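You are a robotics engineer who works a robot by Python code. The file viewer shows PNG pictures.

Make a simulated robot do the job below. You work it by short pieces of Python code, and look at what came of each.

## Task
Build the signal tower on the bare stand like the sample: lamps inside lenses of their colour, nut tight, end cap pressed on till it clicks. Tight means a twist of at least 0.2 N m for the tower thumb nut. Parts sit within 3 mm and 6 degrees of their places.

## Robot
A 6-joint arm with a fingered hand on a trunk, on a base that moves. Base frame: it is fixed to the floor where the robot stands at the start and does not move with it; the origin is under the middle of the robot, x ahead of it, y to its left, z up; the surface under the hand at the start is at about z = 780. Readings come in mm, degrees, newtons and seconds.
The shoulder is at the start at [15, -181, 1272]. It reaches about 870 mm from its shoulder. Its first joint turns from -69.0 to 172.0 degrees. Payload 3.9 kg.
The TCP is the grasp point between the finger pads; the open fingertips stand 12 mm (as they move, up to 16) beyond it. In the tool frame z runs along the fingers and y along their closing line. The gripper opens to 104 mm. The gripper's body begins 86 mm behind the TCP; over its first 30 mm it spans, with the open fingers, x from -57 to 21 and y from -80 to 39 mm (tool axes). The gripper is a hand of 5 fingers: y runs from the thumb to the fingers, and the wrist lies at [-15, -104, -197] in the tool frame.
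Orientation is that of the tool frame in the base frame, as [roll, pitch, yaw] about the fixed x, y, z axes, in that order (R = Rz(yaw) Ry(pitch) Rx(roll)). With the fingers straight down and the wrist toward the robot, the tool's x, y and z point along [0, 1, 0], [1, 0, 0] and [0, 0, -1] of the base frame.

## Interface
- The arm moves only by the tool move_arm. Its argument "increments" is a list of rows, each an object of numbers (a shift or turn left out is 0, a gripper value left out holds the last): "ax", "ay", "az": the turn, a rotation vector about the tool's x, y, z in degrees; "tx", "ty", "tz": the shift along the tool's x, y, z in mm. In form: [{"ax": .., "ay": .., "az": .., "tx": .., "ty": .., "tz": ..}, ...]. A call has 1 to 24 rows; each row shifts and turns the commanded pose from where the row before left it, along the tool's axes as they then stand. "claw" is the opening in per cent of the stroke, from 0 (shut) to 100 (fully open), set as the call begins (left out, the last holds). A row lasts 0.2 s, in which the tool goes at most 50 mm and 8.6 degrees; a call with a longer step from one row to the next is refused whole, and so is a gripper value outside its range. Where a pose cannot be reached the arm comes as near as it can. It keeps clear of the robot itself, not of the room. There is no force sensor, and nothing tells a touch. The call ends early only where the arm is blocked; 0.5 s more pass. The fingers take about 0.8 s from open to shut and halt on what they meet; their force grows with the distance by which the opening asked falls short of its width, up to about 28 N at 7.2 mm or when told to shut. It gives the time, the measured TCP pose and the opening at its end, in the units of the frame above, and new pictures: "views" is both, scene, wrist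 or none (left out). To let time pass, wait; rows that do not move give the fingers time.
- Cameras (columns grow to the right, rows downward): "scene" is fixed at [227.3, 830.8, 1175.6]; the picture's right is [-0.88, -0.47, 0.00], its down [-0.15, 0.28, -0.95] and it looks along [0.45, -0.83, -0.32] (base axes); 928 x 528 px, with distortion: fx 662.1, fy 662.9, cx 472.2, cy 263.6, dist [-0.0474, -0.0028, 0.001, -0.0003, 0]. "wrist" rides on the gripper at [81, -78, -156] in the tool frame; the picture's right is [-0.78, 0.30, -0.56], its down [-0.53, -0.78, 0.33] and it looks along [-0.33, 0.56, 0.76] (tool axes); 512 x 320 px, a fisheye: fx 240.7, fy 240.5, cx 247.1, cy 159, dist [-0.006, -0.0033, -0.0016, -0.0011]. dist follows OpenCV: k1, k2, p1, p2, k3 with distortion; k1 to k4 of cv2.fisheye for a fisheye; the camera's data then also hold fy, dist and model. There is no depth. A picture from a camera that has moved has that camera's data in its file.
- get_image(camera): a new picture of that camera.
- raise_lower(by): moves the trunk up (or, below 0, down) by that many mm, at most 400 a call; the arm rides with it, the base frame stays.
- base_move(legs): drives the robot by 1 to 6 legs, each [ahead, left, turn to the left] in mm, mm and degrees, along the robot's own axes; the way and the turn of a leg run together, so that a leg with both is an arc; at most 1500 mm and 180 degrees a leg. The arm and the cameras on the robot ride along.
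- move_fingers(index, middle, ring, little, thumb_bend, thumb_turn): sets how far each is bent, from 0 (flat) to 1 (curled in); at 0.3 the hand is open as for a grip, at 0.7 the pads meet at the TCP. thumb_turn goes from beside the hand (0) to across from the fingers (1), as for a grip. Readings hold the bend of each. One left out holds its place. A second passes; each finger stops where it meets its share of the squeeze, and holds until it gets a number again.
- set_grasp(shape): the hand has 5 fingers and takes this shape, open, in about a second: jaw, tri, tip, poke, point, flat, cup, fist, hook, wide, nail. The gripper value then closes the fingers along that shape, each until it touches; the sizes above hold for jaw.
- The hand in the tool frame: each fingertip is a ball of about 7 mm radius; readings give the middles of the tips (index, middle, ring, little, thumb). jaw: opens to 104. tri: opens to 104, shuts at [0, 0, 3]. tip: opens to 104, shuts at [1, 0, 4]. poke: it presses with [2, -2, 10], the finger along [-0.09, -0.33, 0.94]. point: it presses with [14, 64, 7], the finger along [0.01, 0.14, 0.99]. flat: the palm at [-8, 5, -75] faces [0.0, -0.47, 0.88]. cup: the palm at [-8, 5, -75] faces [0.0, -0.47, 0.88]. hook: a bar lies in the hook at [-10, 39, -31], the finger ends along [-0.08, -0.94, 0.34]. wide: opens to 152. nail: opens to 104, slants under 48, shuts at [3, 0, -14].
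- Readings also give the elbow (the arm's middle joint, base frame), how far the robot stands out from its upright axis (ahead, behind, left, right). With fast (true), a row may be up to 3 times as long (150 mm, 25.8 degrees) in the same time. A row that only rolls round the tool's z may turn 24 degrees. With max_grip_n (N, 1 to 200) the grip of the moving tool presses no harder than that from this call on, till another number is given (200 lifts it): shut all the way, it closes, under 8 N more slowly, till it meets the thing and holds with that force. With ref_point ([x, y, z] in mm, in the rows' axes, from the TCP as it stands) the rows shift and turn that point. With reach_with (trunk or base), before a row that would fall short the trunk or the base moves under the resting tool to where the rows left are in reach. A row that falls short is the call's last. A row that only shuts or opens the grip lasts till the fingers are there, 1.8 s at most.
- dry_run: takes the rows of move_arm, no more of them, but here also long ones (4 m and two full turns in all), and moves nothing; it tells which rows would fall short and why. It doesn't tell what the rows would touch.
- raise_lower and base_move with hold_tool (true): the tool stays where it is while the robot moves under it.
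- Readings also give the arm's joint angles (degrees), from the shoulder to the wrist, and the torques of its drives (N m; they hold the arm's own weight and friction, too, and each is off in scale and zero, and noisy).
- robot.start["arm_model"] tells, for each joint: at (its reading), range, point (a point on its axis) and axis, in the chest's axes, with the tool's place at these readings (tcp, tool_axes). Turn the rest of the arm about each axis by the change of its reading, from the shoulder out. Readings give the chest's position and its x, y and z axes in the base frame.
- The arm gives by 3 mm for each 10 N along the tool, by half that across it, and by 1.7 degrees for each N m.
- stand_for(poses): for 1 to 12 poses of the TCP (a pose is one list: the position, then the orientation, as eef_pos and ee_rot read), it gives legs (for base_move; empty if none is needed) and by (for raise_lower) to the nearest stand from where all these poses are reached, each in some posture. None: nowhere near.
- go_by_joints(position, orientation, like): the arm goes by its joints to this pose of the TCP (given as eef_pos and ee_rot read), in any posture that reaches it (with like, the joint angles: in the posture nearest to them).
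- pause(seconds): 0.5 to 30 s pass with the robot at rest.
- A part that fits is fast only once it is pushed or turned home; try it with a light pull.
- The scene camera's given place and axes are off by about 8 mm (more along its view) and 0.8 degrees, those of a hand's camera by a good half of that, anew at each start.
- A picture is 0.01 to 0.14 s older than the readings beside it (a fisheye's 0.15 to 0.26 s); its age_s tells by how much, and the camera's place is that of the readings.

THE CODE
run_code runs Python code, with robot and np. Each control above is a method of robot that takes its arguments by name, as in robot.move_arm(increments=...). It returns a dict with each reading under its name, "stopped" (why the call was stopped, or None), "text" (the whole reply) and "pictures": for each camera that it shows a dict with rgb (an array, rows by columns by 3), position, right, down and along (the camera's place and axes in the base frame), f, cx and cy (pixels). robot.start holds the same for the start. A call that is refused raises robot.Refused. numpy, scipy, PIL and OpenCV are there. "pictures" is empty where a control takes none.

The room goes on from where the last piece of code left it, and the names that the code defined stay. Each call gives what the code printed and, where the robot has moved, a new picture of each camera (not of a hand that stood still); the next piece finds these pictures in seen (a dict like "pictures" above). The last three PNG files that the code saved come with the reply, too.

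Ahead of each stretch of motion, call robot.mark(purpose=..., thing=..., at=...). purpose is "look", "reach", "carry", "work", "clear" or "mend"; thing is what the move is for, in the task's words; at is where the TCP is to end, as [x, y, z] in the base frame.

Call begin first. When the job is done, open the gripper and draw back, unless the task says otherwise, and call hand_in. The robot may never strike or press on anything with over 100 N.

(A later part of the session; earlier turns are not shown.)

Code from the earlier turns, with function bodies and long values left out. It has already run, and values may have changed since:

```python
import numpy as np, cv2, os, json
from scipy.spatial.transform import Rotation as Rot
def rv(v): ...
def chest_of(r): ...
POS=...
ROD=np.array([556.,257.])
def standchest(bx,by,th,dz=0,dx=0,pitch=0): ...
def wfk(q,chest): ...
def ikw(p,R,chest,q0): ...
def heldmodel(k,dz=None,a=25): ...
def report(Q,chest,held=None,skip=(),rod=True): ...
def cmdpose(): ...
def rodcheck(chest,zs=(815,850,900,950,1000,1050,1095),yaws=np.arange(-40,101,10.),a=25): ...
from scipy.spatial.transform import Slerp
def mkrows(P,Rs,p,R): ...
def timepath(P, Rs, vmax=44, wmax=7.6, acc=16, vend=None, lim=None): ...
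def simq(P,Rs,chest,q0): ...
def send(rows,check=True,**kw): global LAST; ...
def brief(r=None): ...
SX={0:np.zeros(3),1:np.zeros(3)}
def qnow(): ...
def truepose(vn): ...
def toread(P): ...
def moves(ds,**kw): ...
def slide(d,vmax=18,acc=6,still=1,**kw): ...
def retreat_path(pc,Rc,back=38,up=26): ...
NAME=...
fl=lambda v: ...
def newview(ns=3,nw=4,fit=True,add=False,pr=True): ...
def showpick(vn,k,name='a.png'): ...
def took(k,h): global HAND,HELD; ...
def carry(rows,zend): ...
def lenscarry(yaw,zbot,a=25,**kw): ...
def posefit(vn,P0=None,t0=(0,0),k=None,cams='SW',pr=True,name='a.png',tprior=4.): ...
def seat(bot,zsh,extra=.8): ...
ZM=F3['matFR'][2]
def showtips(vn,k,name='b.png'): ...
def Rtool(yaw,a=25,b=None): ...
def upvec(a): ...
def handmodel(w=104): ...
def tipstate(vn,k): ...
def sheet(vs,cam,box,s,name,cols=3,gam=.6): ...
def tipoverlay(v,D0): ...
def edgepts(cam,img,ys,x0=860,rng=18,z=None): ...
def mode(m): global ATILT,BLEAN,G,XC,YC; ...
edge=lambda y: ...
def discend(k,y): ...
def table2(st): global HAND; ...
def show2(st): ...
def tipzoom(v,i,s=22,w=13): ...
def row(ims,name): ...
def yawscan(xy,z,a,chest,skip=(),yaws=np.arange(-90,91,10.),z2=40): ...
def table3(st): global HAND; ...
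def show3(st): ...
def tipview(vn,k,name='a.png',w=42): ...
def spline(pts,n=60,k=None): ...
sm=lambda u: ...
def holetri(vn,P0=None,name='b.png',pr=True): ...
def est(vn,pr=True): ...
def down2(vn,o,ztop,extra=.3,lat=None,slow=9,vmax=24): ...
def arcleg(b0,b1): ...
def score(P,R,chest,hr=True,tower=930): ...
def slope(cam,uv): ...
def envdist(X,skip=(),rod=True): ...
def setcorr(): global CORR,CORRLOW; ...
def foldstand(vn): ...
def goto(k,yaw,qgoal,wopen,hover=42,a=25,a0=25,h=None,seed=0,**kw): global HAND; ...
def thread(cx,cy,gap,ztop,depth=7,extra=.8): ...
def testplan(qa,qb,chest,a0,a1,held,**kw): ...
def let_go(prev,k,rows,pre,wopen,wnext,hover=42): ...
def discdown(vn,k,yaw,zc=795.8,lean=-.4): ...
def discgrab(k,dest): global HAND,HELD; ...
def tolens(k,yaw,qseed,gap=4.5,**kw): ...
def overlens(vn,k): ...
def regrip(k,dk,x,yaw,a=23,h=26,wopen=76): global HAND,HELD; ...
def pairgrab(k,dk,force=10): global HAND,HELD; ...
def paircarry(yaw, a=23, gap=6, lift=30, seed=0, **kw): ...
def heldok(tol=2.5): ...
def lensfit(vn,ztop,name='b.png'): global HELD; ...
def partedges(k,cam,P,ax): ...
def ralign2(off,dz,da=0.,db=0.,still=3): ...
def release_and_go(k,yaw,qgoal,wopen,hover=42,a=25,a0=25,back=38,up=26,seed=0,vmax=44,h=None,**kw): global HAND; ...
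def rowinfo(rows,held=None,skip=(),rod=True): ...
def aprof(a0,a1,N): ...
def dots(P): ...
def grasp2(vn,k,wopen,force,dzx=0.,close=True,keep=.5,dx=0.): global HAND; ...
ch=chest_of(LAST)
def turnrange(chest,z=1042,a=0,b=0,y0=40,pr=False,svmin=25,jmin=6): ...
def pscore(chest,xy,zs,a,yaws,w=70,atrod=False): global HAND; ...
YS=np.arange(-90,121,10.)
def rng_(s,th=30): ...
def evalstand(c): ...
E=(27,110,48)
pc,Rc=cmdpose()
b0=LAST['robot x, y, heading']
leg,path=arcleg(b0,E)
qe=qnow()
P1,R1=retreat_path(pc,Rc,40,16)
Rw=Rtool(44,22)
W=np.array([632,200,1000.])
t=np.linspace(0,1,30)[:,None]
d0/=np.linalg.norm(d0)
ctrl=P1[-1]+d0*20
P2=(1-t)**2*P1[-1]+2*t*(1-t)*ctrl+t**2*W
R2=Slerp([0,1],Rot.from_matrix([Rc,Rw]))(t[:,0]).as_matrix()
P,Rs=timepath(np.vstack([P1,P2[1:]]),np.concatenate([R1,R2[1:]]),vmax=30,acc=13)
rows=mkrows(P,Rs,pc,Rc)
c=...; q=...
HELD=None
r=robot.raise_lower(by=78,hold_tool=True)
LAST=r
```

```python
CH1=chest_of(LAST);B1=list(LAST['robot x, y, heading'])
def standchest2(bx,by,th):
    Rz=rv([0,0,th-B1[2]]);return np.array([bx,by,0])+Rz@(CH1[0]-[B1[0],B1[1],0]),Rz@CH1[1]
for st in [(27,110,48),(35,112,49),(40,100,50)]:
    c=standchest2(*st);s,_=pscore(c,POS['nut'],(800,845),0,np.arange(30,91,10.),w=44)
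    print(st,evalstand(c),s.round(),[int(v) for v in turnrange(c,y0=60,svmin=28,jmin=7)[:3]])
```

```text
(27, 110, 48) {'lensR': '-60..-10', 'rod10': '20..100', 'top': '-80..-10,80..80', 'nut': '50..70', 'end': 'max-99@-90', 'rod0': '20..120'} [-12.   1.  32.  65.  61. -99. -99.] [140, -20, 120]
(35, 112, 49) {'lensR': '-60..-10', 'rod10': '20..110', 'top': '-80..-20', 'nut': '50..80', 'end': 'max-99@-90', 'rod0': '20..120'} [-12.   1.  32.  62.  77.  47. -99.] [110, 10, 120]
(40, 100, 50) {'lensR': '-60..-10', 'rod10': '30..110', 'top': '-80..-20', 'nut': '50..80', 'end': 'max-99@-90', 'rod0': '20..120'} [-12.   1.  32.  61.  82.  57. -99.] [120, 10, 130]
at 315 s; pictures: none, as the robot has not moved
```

```python
leg,path=arcleg(LAST['robot x, y, heading'],(25,110,48))
r=robot.base_move(legs=[leg],hold_tool=True);LAST=r;print(r['stopped'],r['robot x, y, heading']);brief()
SX[5]=SX[4].copy();STAND_NOW=5;vn=newview(4,4);foldstand(vn);ch=chest_of(LAST);print(ch[0],ROD)
HAND=handmodel(74)
for a in (6,10):
    print('a',a);oR=yawscan(POS['lensR'],ZM+22,a,ch,skip=('lensR',),yaws=np.arange(-35,6,5.))
HAND=handmodel(52);rodcheck(ch,zs=(995,1040,1090),yaws=np.arange(-20,61,10.),a=10)
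```

```text
None [29.5, 110.8, 48.6]
t 317.6 p [633.6 204.8 999.3] yaw 44.5 up [ 0.38  0.   -0.93] w 46.3 tips [-0.7, 29.4, 4.6] [0.5, -31.3, 2.4] q [2.4, 52.5, 0.0, 103.9, 62.4, -59.3, 21.1] tq [8.54, 12.23, -0.93, 4.53, -0.69, 0.62, 0.0]
v123 VX [-0.22 -0.24  0.49  0.    0.01 -0.02] stc1(-0.0,-0.1) stc4(0.1,-0.0) matFL(0.2,0.0) matBL(-0.3,0.0)
v123 VX [-0.13  0.02  0.51  0.02  0.   -0.02] stc1(-0.0,0.0) stc4(0.1,-0.0) matFL(0.2,0.0) matBL(-0.3,0.0)
v123 VX [-0.02  0.01  0.55  0.02 -0.01 -0.02] stc1(-0.1,0.0) stc4(0.1,-0.0) matFL(0.2,0.0) matBL(-0.3,0.0)
SX [-1.7   1.3  -0.11] [ 0.91 -0.16  0.  ]
[  11.5   84.4 1347.3] [555.81 257.13]
a 6
-35.0 [ 10.  27.   0.  65. -10. -65.  86.] {'arm': 61, 'hand': 15, 'own': 132, 'sv': 92, 'jm': 43, 'tall': 23}
-30.0 [  9.  28.   0.  67.  -8. -62.  82.] {'arm': 70, 'hand': 15, 'own': 134, 'sv': 94, 'jm': 45, 'tall': 25}
-25.0 [  7.  29.   0.  68.  -6. -60.  78.] {'arm': 64, 'hand': 15, 'own': 137, 'sv': 95, 'jm': 48, 'tall': 27}
-20.0 [  6.  30.   0.  69.  -3. -57.  74.] {'arm': 58, 'hand': 15, 'own': 141, 'sv': 93, 'jm': 51, 'tall': 27}
-15.0 [  4.  31.   0.  70.  -0. -54.  69.] {'arm': 51, 'hand': 15, 'own': 146, 'sv': 89, 'jm': 54, 'tall': 27}
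-10.0 [  3.  33.   0.  71.   3. -51.  64.] {'arm': 45, 'hand': 15, 'own': 151, 'sv': 85, 'jm': 56, 'tall': 26}
-5.0 [  2.  34.   0.  72.   7. -49.  59.] {'arm': 38, 'hand': 15, 'own': 156, 'sv': 81, 'jm': 57, 'tall': 23}
0.0 [  2.  35.   0.  72.  11. -46.  53.] {'arm': 32, 'hand': 15, 'own': 162, 'sv': 77, 'jm': 58, 'tall': 20}
5.0 [  1.  36.   0.  72.  15. -44.  46.] {'arm': 25, 'hand': 15, 'own': 168, 'sv': 72, 'jm': 59, 'tall': 18}
a 10
-35.0 [  7.  28.   0.  68.  -9. -62.  90.] {'arm': 70, 'hand': 15, 'own': 132, 'sv': 95, 'jm': 46, 'tall': 18}
-30.0 [  6.  29.   0.  69.  -7. -59.  86.] {'arm': 63, 'hand': 15, 'own': 136, 'sv': 94, 'jm': 49, 'tall': 21}
-25.0 [  4.  30.   0.  70.  -4. -56.  81.] {'arm': 56, 'hand': 15, 'own': 140, 'sv': 91, 'jm': 52, 'tall': 21}
-20.0 [  3.  31.   0.  71.  -1. -53.  77.] {'arm': 50, 'hand': 15, 'own': 145, 'sv': 88, 'jm': 54, 'tall': 22}
-15.0 [  2.  33.   0.  72.   2. -50.  72.] {'arm': 43, 'hand': 15, 'own': 151, 'sv': 84, 'jm': 56, 'tall': 20}
-10.0 [  1.  34.   0.  72.   6. -48.  66.] {'arm': 36, 'hand': 15, 'own': 157, 'sv': 79, 'jm': 57, 'tall': 19}
-5.0 [  0.  35.   0.  73.  10. -45.  60.] {'arm': 28, 'hand': 15, 'own': 163, 'sv': 75, 'jm': 58, 'tall': 16}
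0.0 [ -0.  36.   0.  73.  15. -43.  54.] {'arm': 21, 'hand': 13, 'own': 169, 'sv': 71, 'jm': 59, 'tall': 13}
5.0 [ -1.  38.   0.  73.  20. -41.  46.] {'arm': 14, 'hand': 10, 'own': 175, 'sv': 66, 'jm': 61, 'tall': 10}
rod -20.0 [ 14.  -4.   0. 106. -35. -95.  61.] [  25.   -4.    0.  112.  -37. -109.   52.] {'arm': 84, 'hand': 9, 'own': -11, 'sv': 87, 'jm': 6, 'L': 95, 'turn': 0}
rod -10.0 [ 12.  -1.   0. 110. -27. -93.  53.] [  23.   -1.    0.  116.  -29. -108.   45.] {'arm': 84, 'hand': 9, 'own': -6, 'sv': 79, 'jm': 7, 'L': 95, 'turn': 0}
rod 0.0 [ 10.   3.   0. 113. -19. -91.  46.] [  22.    3.    0.  119.  -19. -108.   40.] {'arm': 84, 'hand': 9, 'own': 6, 'sv': 71, 'jm': 7, 'L': 95, 'turn': 0}
rod 10.0 [  9.   7.   0. 116.  -9. -90.  40.] [  20.    8.    0.  122.   -8. -107.   37.] {'arm': 84, 'hand': 9, 'own': 24, 'sv': 63, 'jm': 8, 'L': 95, 'turn': 0}
rod 20.0 [  8.  12.   0. 117.   1. -88.  35.] [  19.   15.    0.  124.    4. -106.   34.] {'arm': 84, 'hand': 9, 'own': 49, 'sv': 56, 'jm': 9, 'L': 95, 'turn': 0}
rod 30.0 [  7.  18.   0. 118.  12. -86.  29.] [  17.   22.    0.  126.   17. -103.   33.] {'arm': 84, 'hand': 9, 'own': 78, 'sv': 51, 'jm': 12, 'L': 95, 'turn': 0}
rod 40.0 [  6.  24.   0. 118.  23. -84.  23.] [ 15.  29.   0. 126.  30. -98.  30.] {'arm': 84, 'hand': 9, 'own': 107, 'sv': 50, 'jm': 17, 'L': 95, 'turn': 0}
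rod 50.0 [  6.  29.   0. 117.  33. -81.  16.] [ 15.  36.   0. 124.  41. -93.  25.] {'arm': 84, 'hand': 9, 'own': 134, 'sv': 50, 'jm': 20, 'L': 95, 'turn': 0}
rod 60.0 [  7.  33.   0. 115.  43. -80.   8.] [ 15.  40.   0. 122.  51. -90.  17.] {'arm': 84, 'hand': 9, 'own': 156, 'sv': 52, 'jm': 22, 'L': 95, 'turn': 0}
at 318 s; pictures: scene, wrist
```

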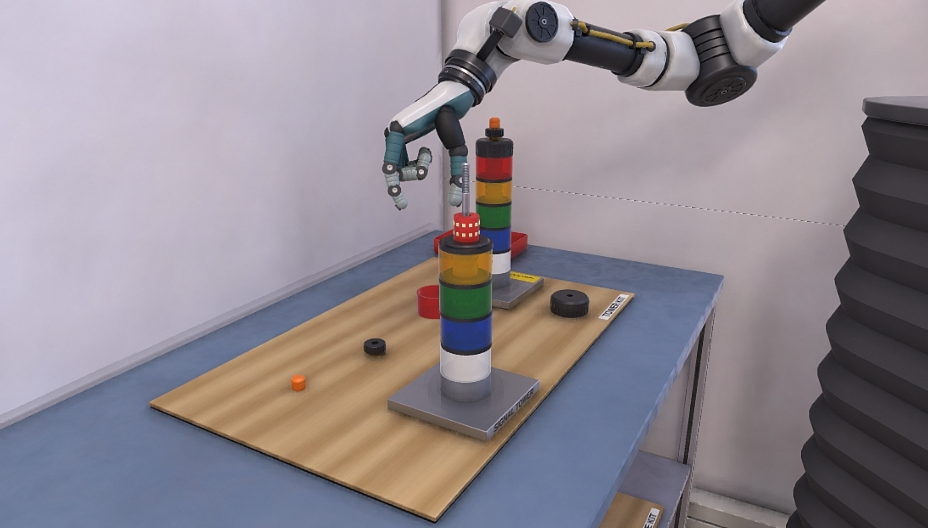

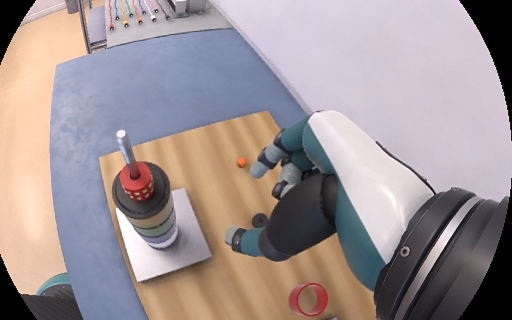

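```python
HAND=handmodel(74);oR=yawscan(POS['lensR'],ZM+22,12,ch,skip=('lensR',),yaws=np.arange(-35,-14,5.))
ABUMP=0;rows,pre=goto('lensR',-24.,oR[-25.][0],74,hover=40,a=12,a0=22,ma=48,mh=30);rowinfo(rows)
```

```text
-35.0 [  6.  28.   0.  69.  -9. -60.  92.] {'arm': 67, 'hand': 15, 'own': 133, 'sv': 94, 'jm': 48, 'tall': 16}
-30.0 [  4.  30.   0.  70.  -6. -57.  87.] {'arm': 60, 'hand': 15, 'own': 137, 'sv': 92, 'jm': 51, 'tall': 18}
-25.0 [  3.  31.   0.  71.  -3. -54.  83.] {'arm': 53, 'hand': 15, 'own': 142, 'sv': 89, 'jm': 54, 'tall': 18}
-20.0 [  2.  32.   0.  72.  -0. -51.  78.] {'arm': 46, 'hand': 15, 'own': 148, 'sv': 85, 'jm': 55, 'tall': 19}
-15.0 [  1.  33.   0.  72.   3. -48.  73.] {'arm': 38, 'hand': 15, 'own': 153, 'sv': 81, 'jm': 56, 'tall': 17}
transit {'arm': 51, 'hand': 18, 'own': 161, 'sv': 63, 'jm': 40, 'L': 227, 'turn': 68} 4104
rows 12 ikerr 0.1 {'arm': 51, 'hand': 18, 'own': 161, 'sv': 64, 'jm': 40, 'L': 220, 'turn': 67} max dq [2. 2. 0. 4. 8. 2. 7.]
[[637.0, 201.0, 994.0, 43.0], [655.0, 183.0, 971.0, 32.0], [677.0, 152.0, 938.0, 18.0], [695.0, 118.0, 907.0, 3.0], [709.0, 84.0, 877.0, -12.0], [717.0, 60.0, 857.0, -22.0]]
rows 15 ikerr 0.1 {'arm': 51, 'hand': 18, 'own': 161, 'sv': 64, 'jm': 40, 'L': 220, 'turn': 67} max dq [2. 2. 0. 4. 8. 2. 7.]
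[637. 201. 994.] 43 [  2.  52.   0. 104.  61. -59.  23.] arm 126(17) hand 64(39) sv 63
[644. 194. 985.] 39 [  0.  52.   0. 103.  57. -57.  27.] arm 119(17) hand 68(39) sv 65
[655. 183. 971.] 32 [ -1.  51.   0. 103.  50. -55.  33.] arm 110(17) hand 77(39) sv 68
[666. 168. 955.] 25 [ -3.  49.   0. 101.  42. -54.  41.] arm 101(17) hand 89(39) sv 71
[677. 152. 938.] 18 [ -4.  47.   0. 100.  34. -54.  48.] arm 93(18) hand 89(11) sv 75
[686. 135. 923.] 10 [ -4.  44.   0.  97.  27. -54.  55.] arm 82(18) hand 76(11) sv 80
[695. 118. 907.] 3 [ -4.  42.   0.  94.  20. -55.  61.] arm 73(18) hand 65(11) sv 84
[702. 101. 892.] -5 [ -4.  40.   0.  91.  14. -56.  67.] arm 65(18) hand 53(10) sv 88
[709.  84. 877.] -12 [ -2.  38.   0.  87.   8. -58.  73.] arm 59(18) hand 40(10) sv 92
[714.  69. 864.] -18 [ -1.  36.   0.  84.   4. -59.  78.] arm 55(18) hand 29(9) sv 94
[717.  60. 857.] -22 [ -0.  35.   0.  81.   2. -60.  81.] arm 52(18) hand 21(9) sv 95
[719.  56. 853.] -24 [  0.  35.   0.  80.   1. -61.  82.] arm 51(18) hand 18(9) sv 96
at 318 s; pictures: scene, wrist
```

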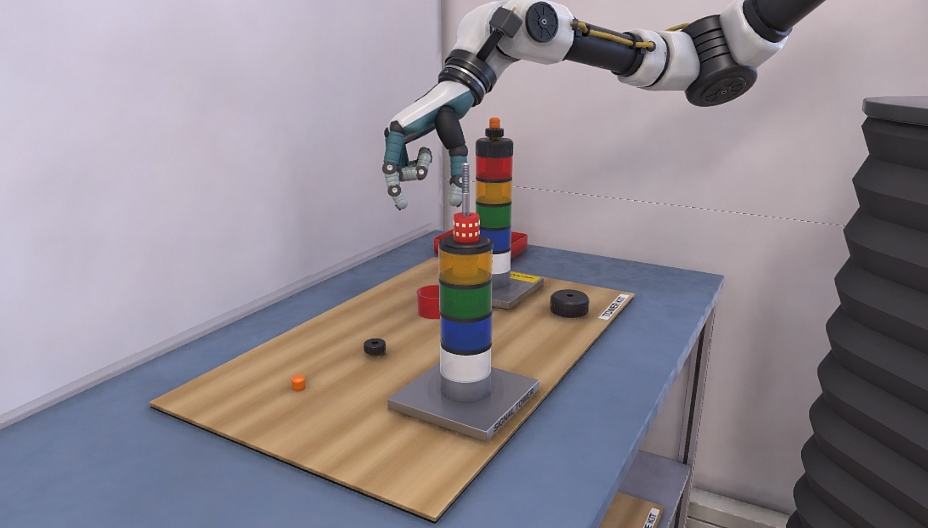

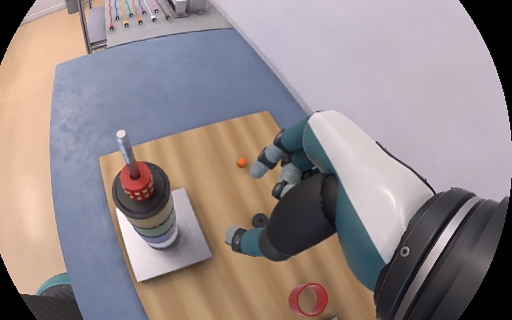

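```python
assert robot.dry_run(increments=rows)['text'].startswith('every row')
robot.mark(purpose='reach',thing=NAME['lensR'],at=fl(pre-[0,0,40]))
send(rows,check=False,claw=74/1.04);ATILT=12;brief();vn=newview();showpick(vn,'lensR');print('true-cmd',toread(truepose(vn)[0])-cmdpose()[0])
```

```text
t 320.7 p [717.6  55.8 855.5] yaw -23.8 up [ 0.21 -0.01 -0.98] w 75.2 tips [-0.5, 43.4, 3.8] [0.2, -46.0, 2.8] q [-0.3, 35.3, 0.0, 80.9, 1.5, -60.9, 82.5] tq [7.28, 12.09, -0.74, 5.89, -1.19, 0.25, 0.0]
v124 VX [ 1.89  0.38  0.34  0.02 -0.04 -0.01] nut(0.0,0.1)
true-cmd [1.79 0.32 1.65]
at 321 s; pictures: scene, wrist, a.png
```

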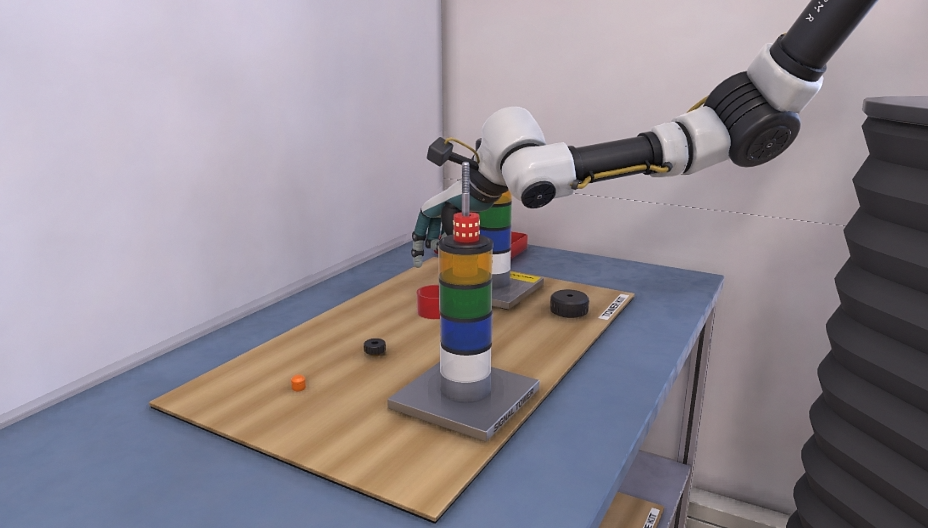

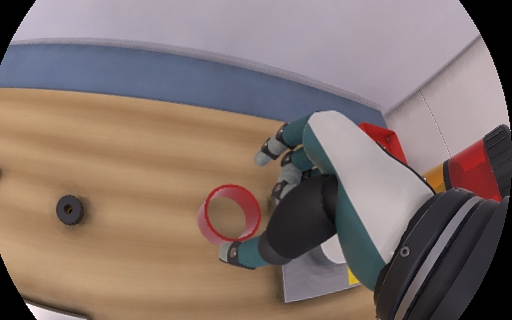

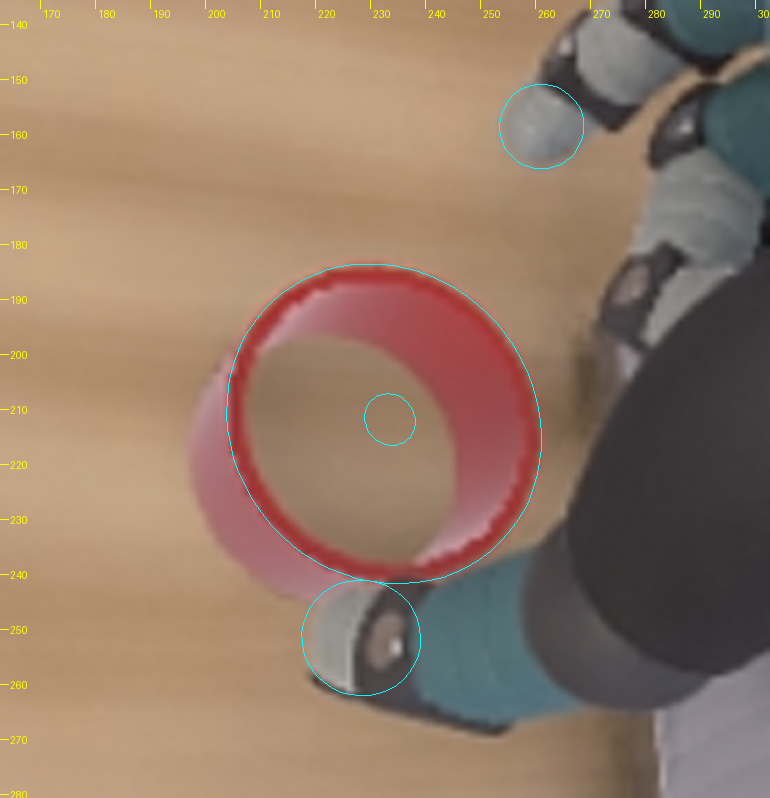

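```python
grasp2(vn,'lensR',74,10,dx=.5);vn=took('lensR',33)
r1,r2,pend=lenscarry(38,979.5,a=12,a0=12,ma=48,mh=28);rowinfo(r1,heldmodel('lensR',a=12));print(len(r1),len(r2),pend)
```

```text
seen-fit [-0.1  0.1  0. ]
err [1.79 0.32 1.65] down [ -0.82   0.64 -40.96]
rows 4 ikerr 0.2 {'arm': 51, 'hand': 14, 'own': 142, 'sv': 88, 'jm': 54, 'L': 34, 'turn': 0} max dq [1. 1. 0. 3. 1. 2. 0.]
t 323.9 p [717.8  58.1 815. ] yaw -23.8 up [ 0.21 -0.01 -0.98] w 48.2 tips [0.5, 30.2, 4.5] [-0.3, -35.1, 2.9] q [2.3, 31.1, 0.0, 72.0, -2.8, -54.1, 82.1] tq [8.14, 10.83, -0.85, 5.74, -1.2, 0.32, 0.08]
v125 VX [ 3.36  0.17  0.36  0.01 -0.03 -0.01] nut(0.0,0.1)
held {'k': 'lensR', 'top': array([ 0.11, -2.76, -6.25]), 'h': 33, 'uv': array([252.32, 199.87]), 'vn': 'v125'} moved by [-1.44  0.87  0.  ] pinch over mat 23.445251160170073
transit {'arm': 52, 'hand': 6, 'own': 156, 'sv': 47, 'jm': 17, 'L': 397, 'turn': 62} 7081
rows 14 ikerr 0.2 {'arm': 52, 'hand': 6, 'own': 147, 'sv': 47, 'jm': 17, 'L': 417, 'turn': 62} max dq [4. 3. 0. 7. 4. 5. 5.]
rows 9 ikerr 0.1 {'arm': 79, 'hand': 22, 'own': 167, 'sv': 47, 'jm': 17, 'L': 306, 'turn': 48} max dq [4. 3. 0. 7. 4. 5. 5.]
[[718.0, 56.0, 822.0, -24.0], [712.0, 70.0, 863.0, -21.0], [691.0, 113.0, 926.0, -10.0], [665.0, 156.0, 992.0, 1.0], [635.0, 196.0, 1057.0, 13.0], [595.0, 234.0, 1108.0, 27.0], [563.0, 257.0, 1098.0, 36.0]]
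down 6 0.17924406025782488 {'arm': 91, 'hand': 194, 'own': 116, 'sv': 52, 'jm': 19, 'L': 77, 'turn': 0} rod gap [-4.5 -3.4  8.9 11.8]
rows 14 ikerr 0.2 {'arm': 52, 'hand': 7, 'own': 147, 'sv': 47, 'jm': 17, 'L': 417, 'turn': 62} max dq [4. 3. 0. 7. 4. 5. 5.]
[718.  56. 822.] -24 [  2.  32.   0.  73.  -2. -55.  82.] arm 52(18) hand 7(41) sv 90
[718.  56. 842.] -24 [  1.  34.   0.  78.   0. -59.  82.] arm 52(18) hand 18(9) sv 94
[712.  70. 863.] -21 [  0.  35.   0.  83.   2. -62.  79.] arm 62(18) hand 30(9) sv 97
[702.  91. 893.] -16 [ -1.  36.   0.  90.   5. -65.  76.] arm 79(18) hand 49(9) sv 91
[691. 113. 926.] -10 [ -1.  38.   0.  97.   8. -70.  71.] arm 97(16) hand 70(9) sv 82
[679. 135. 959.] -5 [  0.  39.   0. 103.  11. -74.  67.] arm 101(16) hand 89(15) sv 73
[665. 156. 992.] 1 [  2.  40.   0. 108.  15. -78.  63.] arm 114(16) hand 90(39) sv 65
[ 651.  177. 1025.] 7 [  5.  40.   0. 113.  19. -82.  59.] arm 135(16) hand 72(48) sv 58
[ 635.  196. 1057.] 13 [  8.  40.   0. 117.  23. -87.  54.] arm 156(18) hand 65(48) sv 52
[ 616.  216. 1088.] 20 [ 13.  39.   0. 121.  27. -92.  49.] arm 173(18) hand 41(48) sv 48
[ 595.  234. 1108.] 27 [ 16.  37.   0. 123.  30. -96.  43.] arm 185(18) hand 29(48) sv 46
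[ 576.  248. 1107.] 33 [ 17.  34.   0. 125.  31. -98.  38.] arm 182(18) hand 23(48) sv 47
[ 563.  257. 1098.] 36 [ 16.  31.   0. 125.  31. -98.  35.] arm 171(18) hand 14(40) sv 49
[ 557.  260. 1091.] 38 [ 15.  30.   0. 125.  31. -97.  33.] arm 164(18) hand 6(40) sv 50
14 9 [ 557.65  259.48 1006.37]
at 324 s; pictures: scene, wrist, a.png
```

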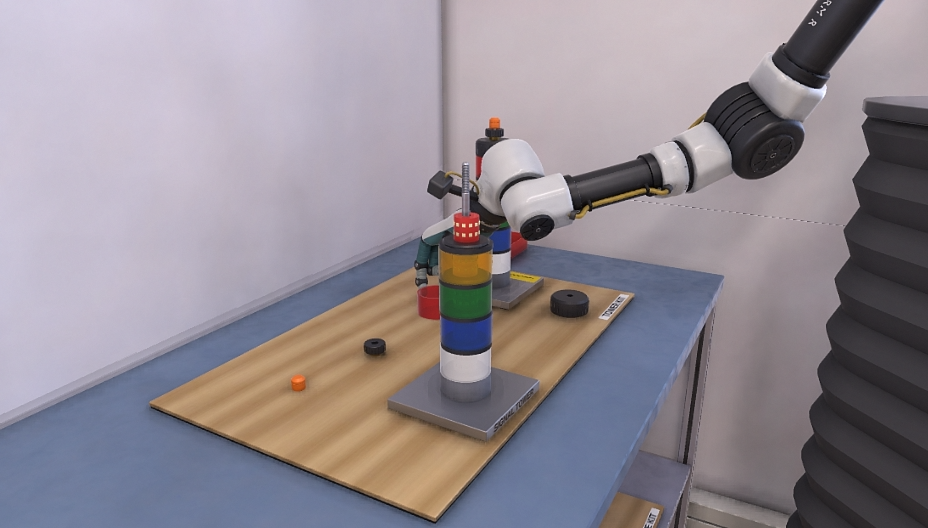

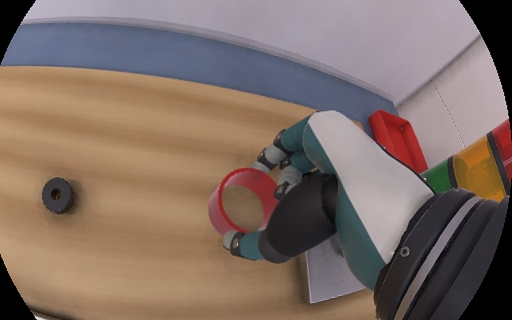

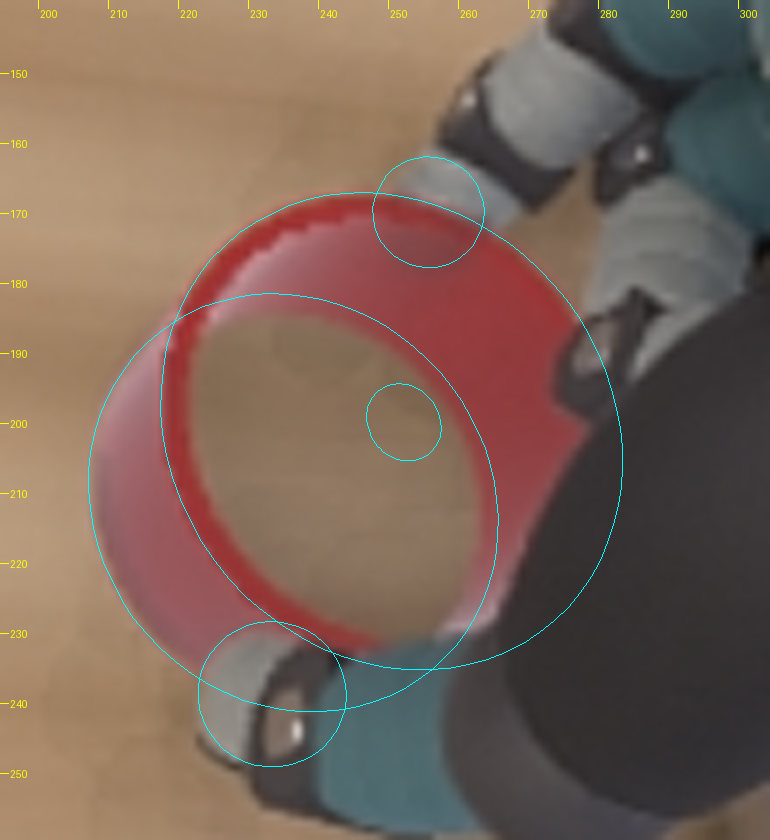

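```python
carry(r1+[{}]*3,999);vn=newview(4,4);x,bot=posefit(vn);print('cmd-true',cmdpose()[0]-truepose(vn)[0],HELD['top'])
```

```text
t 327.5 p [ 558.2  261.9 1089.9] yaw 38.2 up [ 0.21 -0.   -0.98] w 47.9 tips [-0.4, 28.4, 4.2] [-0.3, -35.1, 2.9] q [15.1, 29.7, 0.0, 125.0, 30.2, -96.6, 32.3] tq [10.93, 6.66, -1.06, 4.96, -0.73, 0.68, 0.05]
v126 VX [ 0.4  -0.35  0.11 -0.03 -0.03  0.01] stc3(-0.1,-0.1) stc4(-0.2,0.0) matFL(0.2,0.0)
v126 top-rod [2.79 1.28] z 1096.2 bottom-rod [2.63 1.91] z 1063.2 tilt [1.11 0.28] tool [-0.07 -2.71 -5.94] score 22.51
cmd-true [-1.64 -1.05  0.38] [ 0.11 -2.76 -6.25]
at 328 s; pictures: scene, wrist, a.png
```

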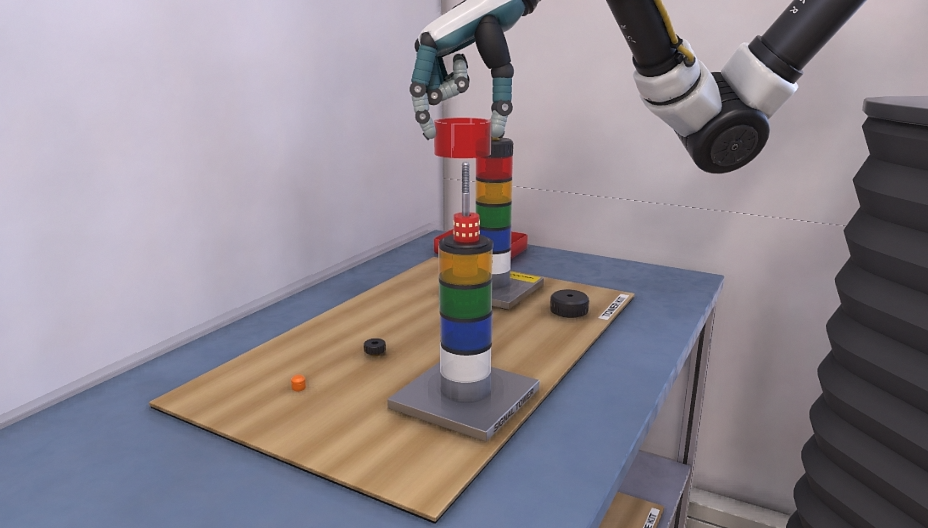

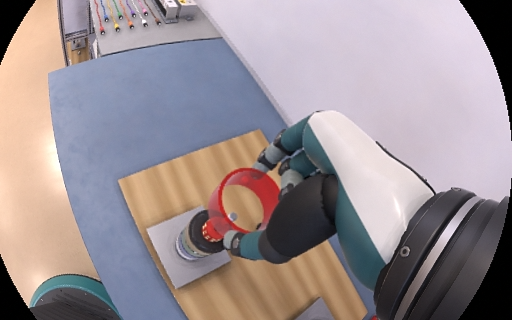

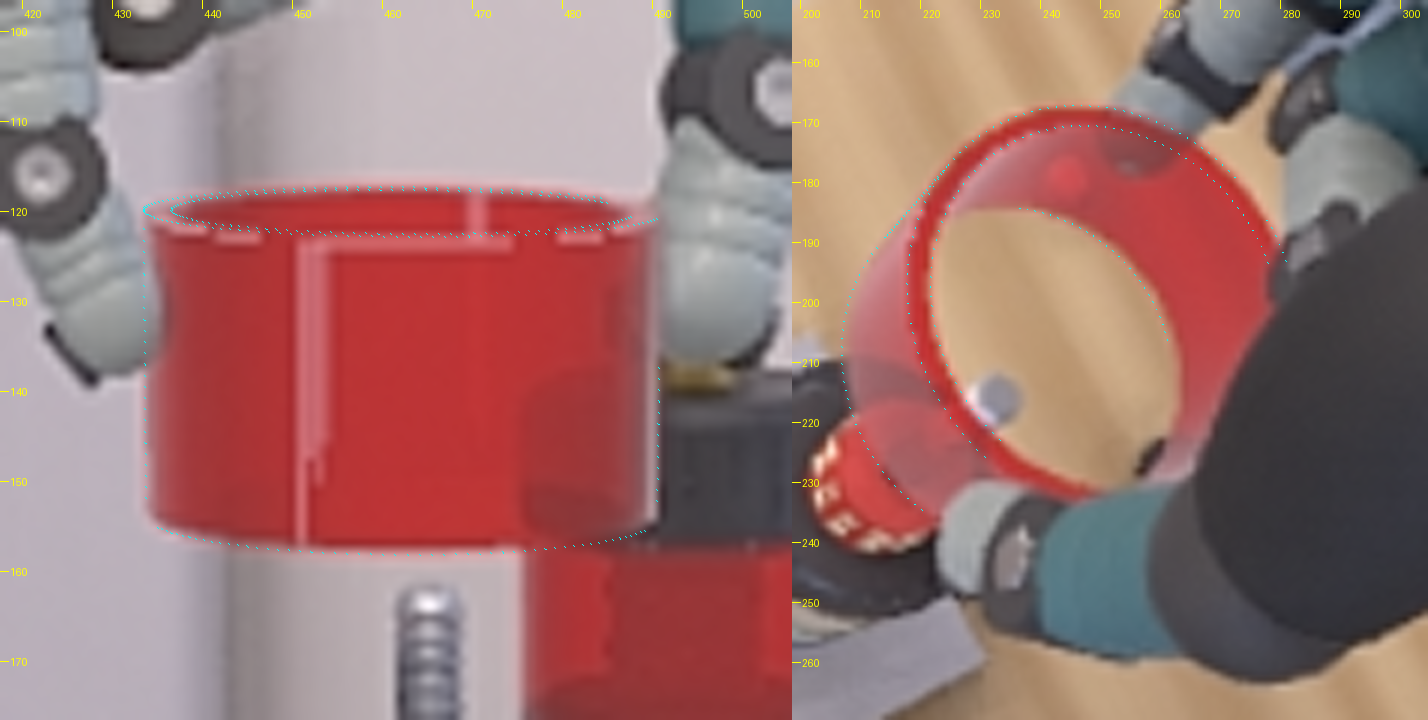

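```python
cm=slide([-1.3,-.7,979.6-bot[2]],vmax=28,acc=7,still=3);brief();vn=newview(4,4);x,bot=posefit(vn);print('cmd-true',cm-truepose(vn)[0])
```

```text
rows 6 ikerr 0.1 {'arm': 92, 'hand': 195, 'own': 115, 'sv': 52, 'jm': 19, 'L': 76, 'turn': 0} max dq [2. 1. 0. 2. 2. 3. 1.]
t 329.4 p [ 558.3  258.8 1007.7] yaw 38.2 up [ 0.21  0.   -0.98] w 47.9 tips [-0.4, 28.4, 4.2] [-1.3, -35.4, 3.4] q [6.2, 25.2, 0.0, 119.1, 24.1, -83.8, 27.0] tq [8.94, 5.67, -1.18, 5.97, -0.86, 0.79, 0.01]
v127 VX [ 0.84  0.34  0.32  0.03 -0.05  0.02] stc3(-0.1,-0.1) stc4(-0.2,0.1) matFL(0.3,0.2)
v127 top-rod [ 1.87 -0.78] z 1013.0 bottom-rod [ 1.98 -0.63] z 980.0 tilt [ 0.24 -0.18] tool [-0.21 -2.84 -6.34] score 20.66
cmd-true [-2.    0.06  0.34]
at 329 s; pictures: scene, wrist, a.png
```

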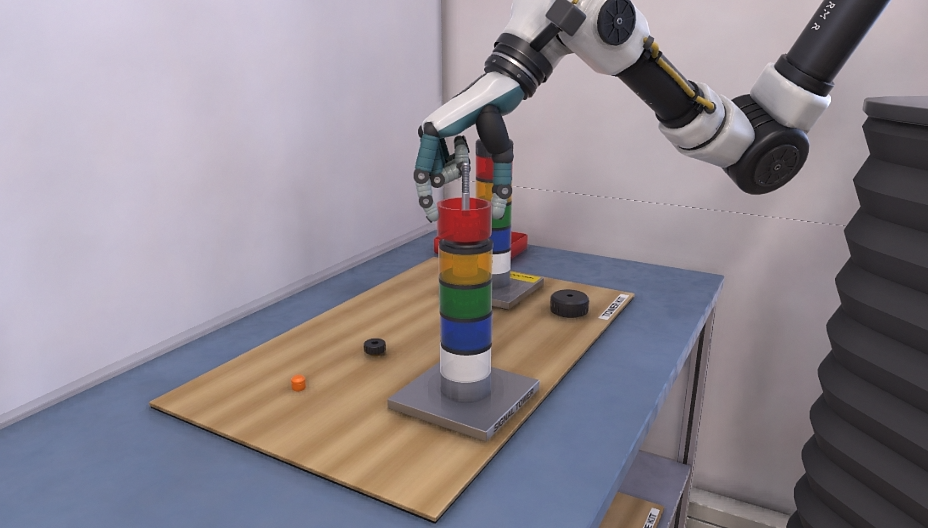

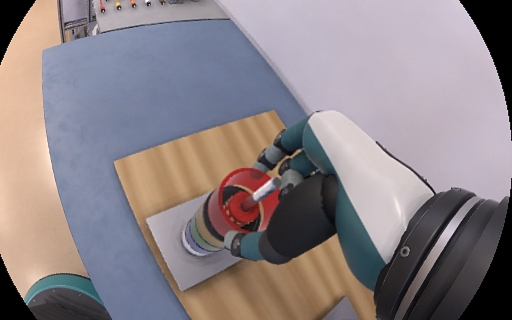

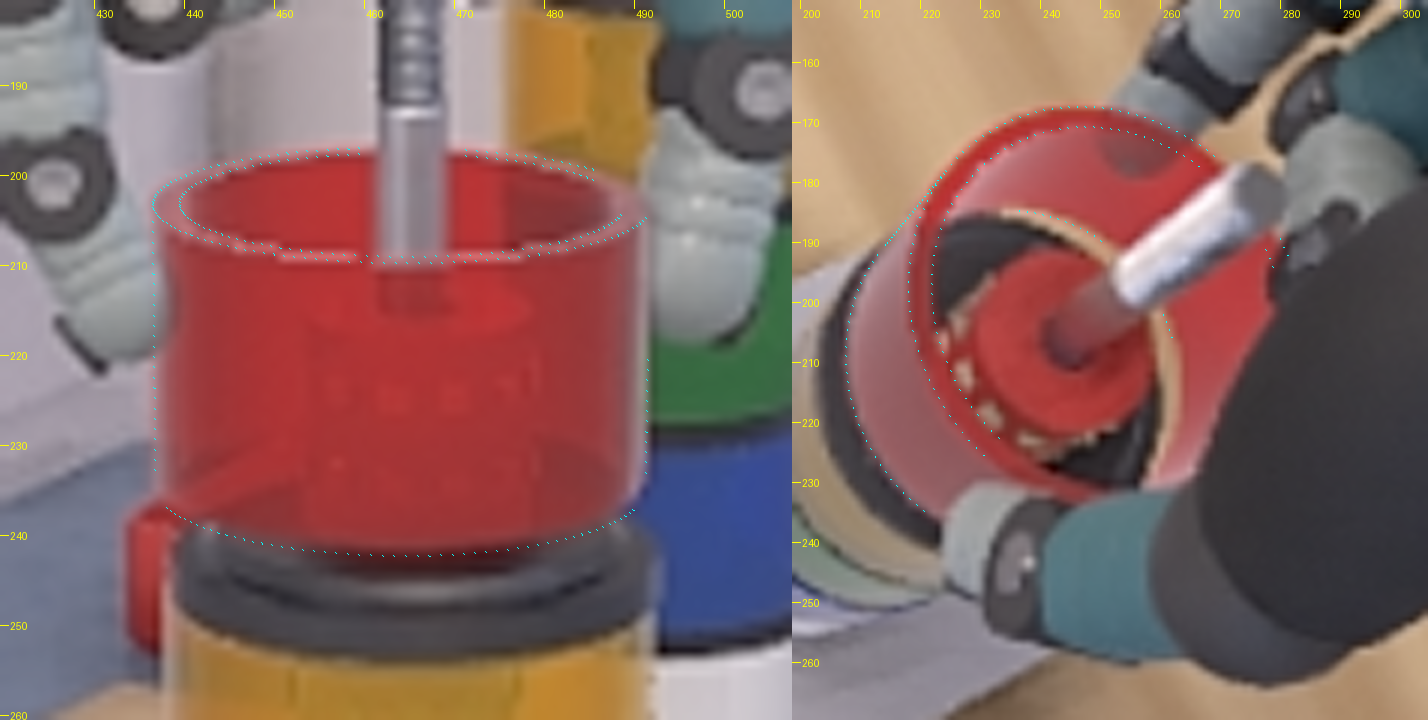

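```python
cm=moves([[-1.2,.4,-.4],[-.4,.1,-1.2],[0,0,-2.2],[0,0,-2.4],[0,0,-2.0],[0,0,0],[0,0,0]]);brief();vn=newview(4,4);x,bot=posefit(vn);print('cmd-true',cm-truepose(vn)[0])
ch=chest_of(LAST);TOWER=1006;LAMPTOP=1006;HAND=handmodel(72)
for a in (10,18):
    print('top a',a);oT=yawscan(POS['top'],ZM+16,a,ch,skip=('top',),yaws=np.arange(-40,101,10.))
```

```text
t 330.9 p [553.1 260.5 999. ] yaw 38.2 up [ 0.21  0.   -0.98] w 47.9 tips [-0.4, 28.4, 4.2] [-1.3, -35.4, 3.4] q [5.6, 24.0, 0.0, 118.7, 23.0, -83.2, 26.3] tq [9.21, 5.66, -1.18, 6.12, -0.73, 0.66, 0.07]
v128 VX [ 1.31  0.24  0.06  0.02 -0.06  0.03] stc3(-0.2,-0.0) stc4(-0.2,0.3) matFL(0.3,-0.0)
v128 top-rod [-1.7  0.1] z 1005.7 bottom-rod [-2.21  0.13] z 972.7 tilt [0.05 0.89] tool [-0.19 -2.66 -5.91] score 18.11
cmd-true [ 0.05  0.15 -0.58]
top a 10
-40.0 [-32.  33.   0. 103. -12. -69. 114.] {'arm': 89, 'hand': 9, 'own': 165, 'sv': 63, 'jm': 30, 'tall': 62}
-30.0 [-36.  36.   0. 103. -11. -61. 110.] {'arm': 72, 'hand': 9, 'own': 177, 'sv': 58, 'jm': 25, 'tall': 57}
-20.0 [-39.  40.   0. 103. -11. -52. 107.] {'arm': 60, 'hand': 9, 'own': 189, 'sv': 50, 'jm': 19, 'tall': 54}
-10.0 [-43.  43.   0. 102. -11. -43. 104.] {'arm': 48, 'hand': 9, 'own': 201, 'sv': 37, 'jm': 13, 'tall': 52}
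0.0 [-46.  47.   0. 100. -11. -34. 101.] {'arm': 44, 'hand': 9, 'own': 211, 'sv': 22, 'jm': 7, 'tall': 54}
70.0 [-38.  69.   0.  87. 123. -29. -63.] {'arm': 55, 'hand': 9, 'own': 252, 'sv': 17, 'jm': 1, 'tall': 36}
80.0 [-32.  66.   0.  83. 119. -41. -69.] {'arm': 47, 'hand': 9, 'own': 248, 'sv': 25, 'jm': 21, 'tall': 36}
90.0 [-26.  63.   0.  79. 114. -52. -76.] {'arm': 29, 'hand': 9, 'own': 243, 'sv': 35, 'jm': 30, 'tall': 32}
100.0 [-19.  60.   0.  76. 108. -63. -82.] {'arm': 12, 'hand': 9, 'own': 237, 'sv': 41, 'jm': 37, 'tall': 26}
top a 18
-40.0 [-36.  34.   0. 102. -16. -60. 125.] {'arm': 73, 'hand': 9, 'own': 170, 'sv': 64, 'jm': 24, 'tall': 65}
-30.0 [-40.  38.   0. 102. -16. -51. 122.] {'arm': 58, 'hand': 9, 'own': 184, 'sv': 56, 'jm': 19, 'tall': 59}
-20.0 [-44.  42.   0. 100. -17. -41. 121.] {'arm': 46, 'hand': 9, 'own': 197, 'sv': 43, 'jm': 13, 'tall': 55}
-10.0 [-47.  46.   0.  98. -19. -31. 120.] {'arm': 41, 'hand': 9, 'own': 209, 'sv': 28, 'jm': 7, 'tall': 53}
0.0 [-49.  50.   0.  94. -23. -21. 121.] {'arm': 48, 'hand': 9, 'own': 218, 'sv': 13, 'jm': 1, 'tall': 53}
60.0 [-36.  67.   0.  82. 129. -32. -58.] {'arm': 55, 'hand': 9, 'own': 250, 'sv': 23, 'jm': 4, 'tall': 23}
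70.0 [-29.  64.   0.  78. 123. -44. -63.] {'arm': 40, 'hand': 9, 'own': 245, 'sv': 32, 'jm': 21, 'tall': 26}
80.0 [-22.  61.   0.  74. 116. -56. -68.] {'arm': 21, 'hand': 9, 'own': 240, 'sv': 40, 'jm': 34, 'tall': 24}
at 331 s; pictures: scene, wrist, a.png
```

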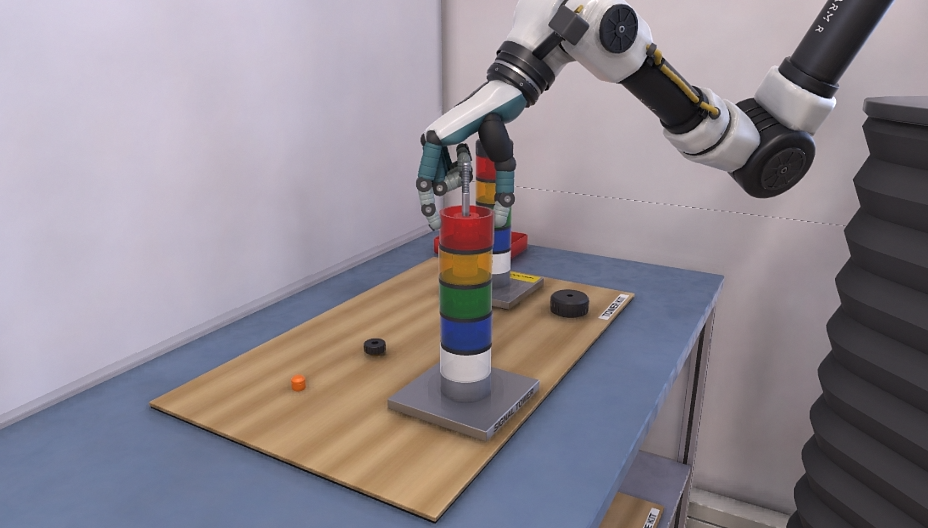

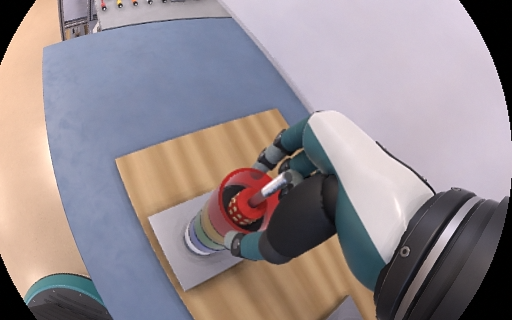

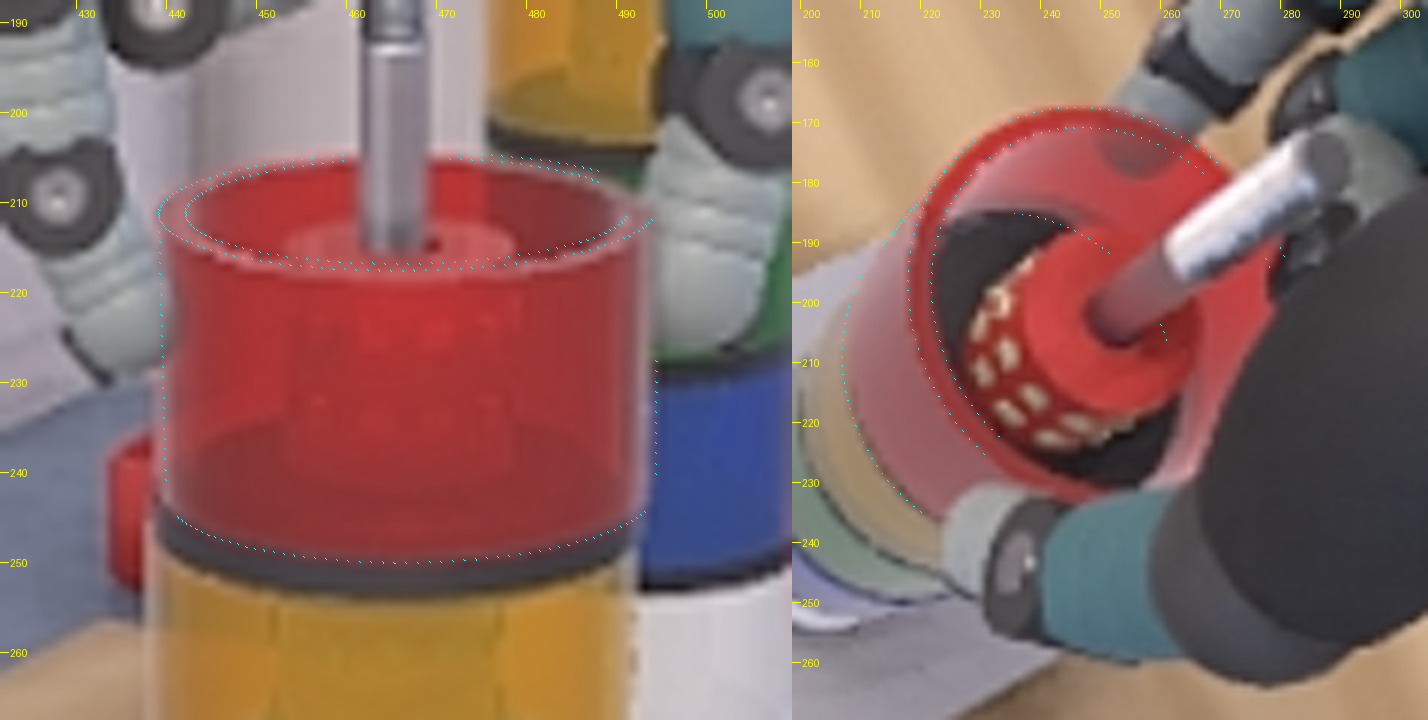

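```python
oT=yawscan(POS['top'],ZM+16,14,ch,skip=('top',),yaws=np.arange(70,85,2.))
ABUMP=4;APK=1.4
rows,pre=release_and_go('top',77.,oT[76.][0],72,hover=36,a=14,a0=12,ma=44,mh=28,back=42,up=28);rows+=[{},{}];rowinfo(rows)
HAND=handmodel(52);rodcheck(ch,zs=(1018,1050,1085),yaws=np.arange(50,91,10.),a=14)
```

```text
70.0 [-34.  67.   0.  83. 123. -37. -63.] {'arm': 52, 'hand': 9, 'own': 249, 'sv': 24, 'jm': 13, 'tall': 31}
72.0 [-32.  66.   0.  82. 122. -39. -64.] {'arm': 49, 'hand': 9, 'own': 248, 'sv': 26, 'jm': 17, 'tall': 31}
74.0 [-31.  66.   0.  81. 121. -41. -65.] {'arm': 45, 'hand': 9, 'own': 247, 'sv': 27, 'jm': 20, 'tall': 31}
76.0 [-30.  65.   0.  80. 120. -44. -66.] {'arm': 41, 'hand': 9, 'own': 246, 'sv': 29, 'jm': 23, 'tall': 31}
78.0 [-29.  64.   0.  79. 119. -46. -68.] {'arm': 37, 'hand': 9, 'own': 245, 'sv': 31, 'jm': 26, 'tall': 31}
80.0 [-27.  64.   0.  79. 118. -48. -69.] {'arm': 34, 'hand': 9, 'own': 244, 'sv': 33, 'jm': 28, 'tall': 30}
82.0 [-26.  63.   0.  78. 117. -50. -70.] {'arm': 30, 'hand': 9, 'own': 243, 'sv': 35, 'jm': 29, 'tall': 29}
84.0 [-25.  63.   0.  77. 115. -53. -71.] {'arm': 26, 'hand': 9, 'own': 242, 'sv': 37, 'jm': 31, 'tall': 29}
transit {'arm': 43, 'hand': 21, 'own': 189, 'sv': 28, 'jm': 24, 'L': 336, 'turn': 39} 5826
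rows 12 ikerr 0.1 {'arm': 43, 'hand': 8, 'own': 126, 'sv': 28, 'jm': 24, 'L': 370, 'turn': 39} max dq [ 8.  8.  0.  6. 17. 13. 20.]
per row arm [ 95. 112. 124. 127. 128.  87.  59.  46.  43.  45.  47.  45.] hand [ 8. 15. 27. 30. 37. 52. 68. 53. 40. 27. 21. 21.] [39 39 23 22 20 20 14 14 39 39 39 39]
[[559.0, 254.0, 1007.0, 38.0], [582.0, 222.0, 1021.0, 39.0], [583.0, 171.0, 963.0, 53.0], [562.0, 106.0, 907.0, 63.0], [544.0, 32.0, 864.0, 71.0], [547.0, -27.0, 846.0, 76.0]]
rows 15 ikerr 0.1 {'arm': 43, 'hand': 8, 'own': 126, 'sv': 28, 'jm': 24, 'L': 370, 'turn': 39} max dq [ 8.  8.  0.  6. 17. 13. 20.]
[ 559.  254. 1007.] 38 [  6.  27.   0. 119.  26. -83.  28.] arm 94(18) hand 7(39) sv 65
[ 571.  239. 1019.] 38 [  5.  34.   0. 120.  31. -81.  31.] arm 111(18) hand 15(39) sv 60
[ 582.  222. 1021.] 39 [  2.  42.   0. 119.  37. -76.  33.] arm 124(18) hand 26(23) sv 55
[586. 200. 995.] 45 [ -4.  50.   0. 117.  46. -64.  28.] arm 126(18) hand 30(22) sv 53
[583. 171. 963.] 53 [-12.  58.   0. 113.  57. -51.  19.] arm 128(17) hand 36(20) sv 50
[575. 139. 933.] 59 [-20.  65.   0. 110.  71. -41.   7.] arm 86(17) hand 51(20) sv 45
[562. 106. 907.] 63 [-27.  71.   0. 106.  87. -33.  -8.] arm 58(17) hand 67(14) sv 40
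[549.  70. 884.] 67 [-33.  75.   0. 102. 104. -29. -26.] arm 45(17) hand 53(14) sv 31
[544.  32. 864.] 71 [-37.  77.   0.  97. 120. -29. -46.] arm 42(17) hand 39(39) sv 27
[546.  -3. 852.] 74 [-39.  78.   0.  91. 130. -32. -61.] arm 45(18) hand 27(39) sv 29
[547. -27. 846.] 76 [-39.  77.   0.  87. 135. -36. -69.] arm 46(16) hand 21(39) sv 31
[547. -38. 843.] 77 [-39.  77.   0.  85. 137. -38. -72.] arm 45(16) hand 21(39) sv 32
rod 50.0 [  7.  35.   0. 118.  41. -80.  21.] [ 13.  40.   0. 123.  47. -87.  28.] {'arm': 103, 'hand': 3, 'own': 166, 'sv': 51, 'jm': 21, 'L': 67, 'turn': 0}
rod 60.0 [  9.  38.   0. 115.  51. -79.  11.] [ 14.  44.   0. 120.  57. -85.  18.] {'arm': 103, 'hand': 3, 'own': 184, 'sv': 54, 'jm': 24, 'L': 67, 'turn': 0}
rod 70.0 [ 11.  39.   0. 111.  59. -81.   1.] [ 17.  44.   0. 116.  65. -86.   8.] {'arm': 103, 'hand': 3, 'own': 195, 'sv': 58, 'jm': 28, 'L': 67, 'turn': 0}
rod 80.0 [ 15.  39.   0. 107.  66. -85. -10.] [ 21.  43.   0. 111.  71. -90.  -3.] {'arm': 103, 'hand': 3, 'own': 198, 'sv': 62, 'jm': 25, 'L': 67, 'turn': 0}
rod 90.0 [ 19.  37.   0. 102.  70. -91. -21.] [ 25.  41.   0. 106.  75. -96. -13.] {'arm': 103, 'hand': 3, 'own': 199, 'sv': 68, 'jm': 19, 'L': 67, 'turn': 0}
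at 331 s; pictures: scene, wrist
```

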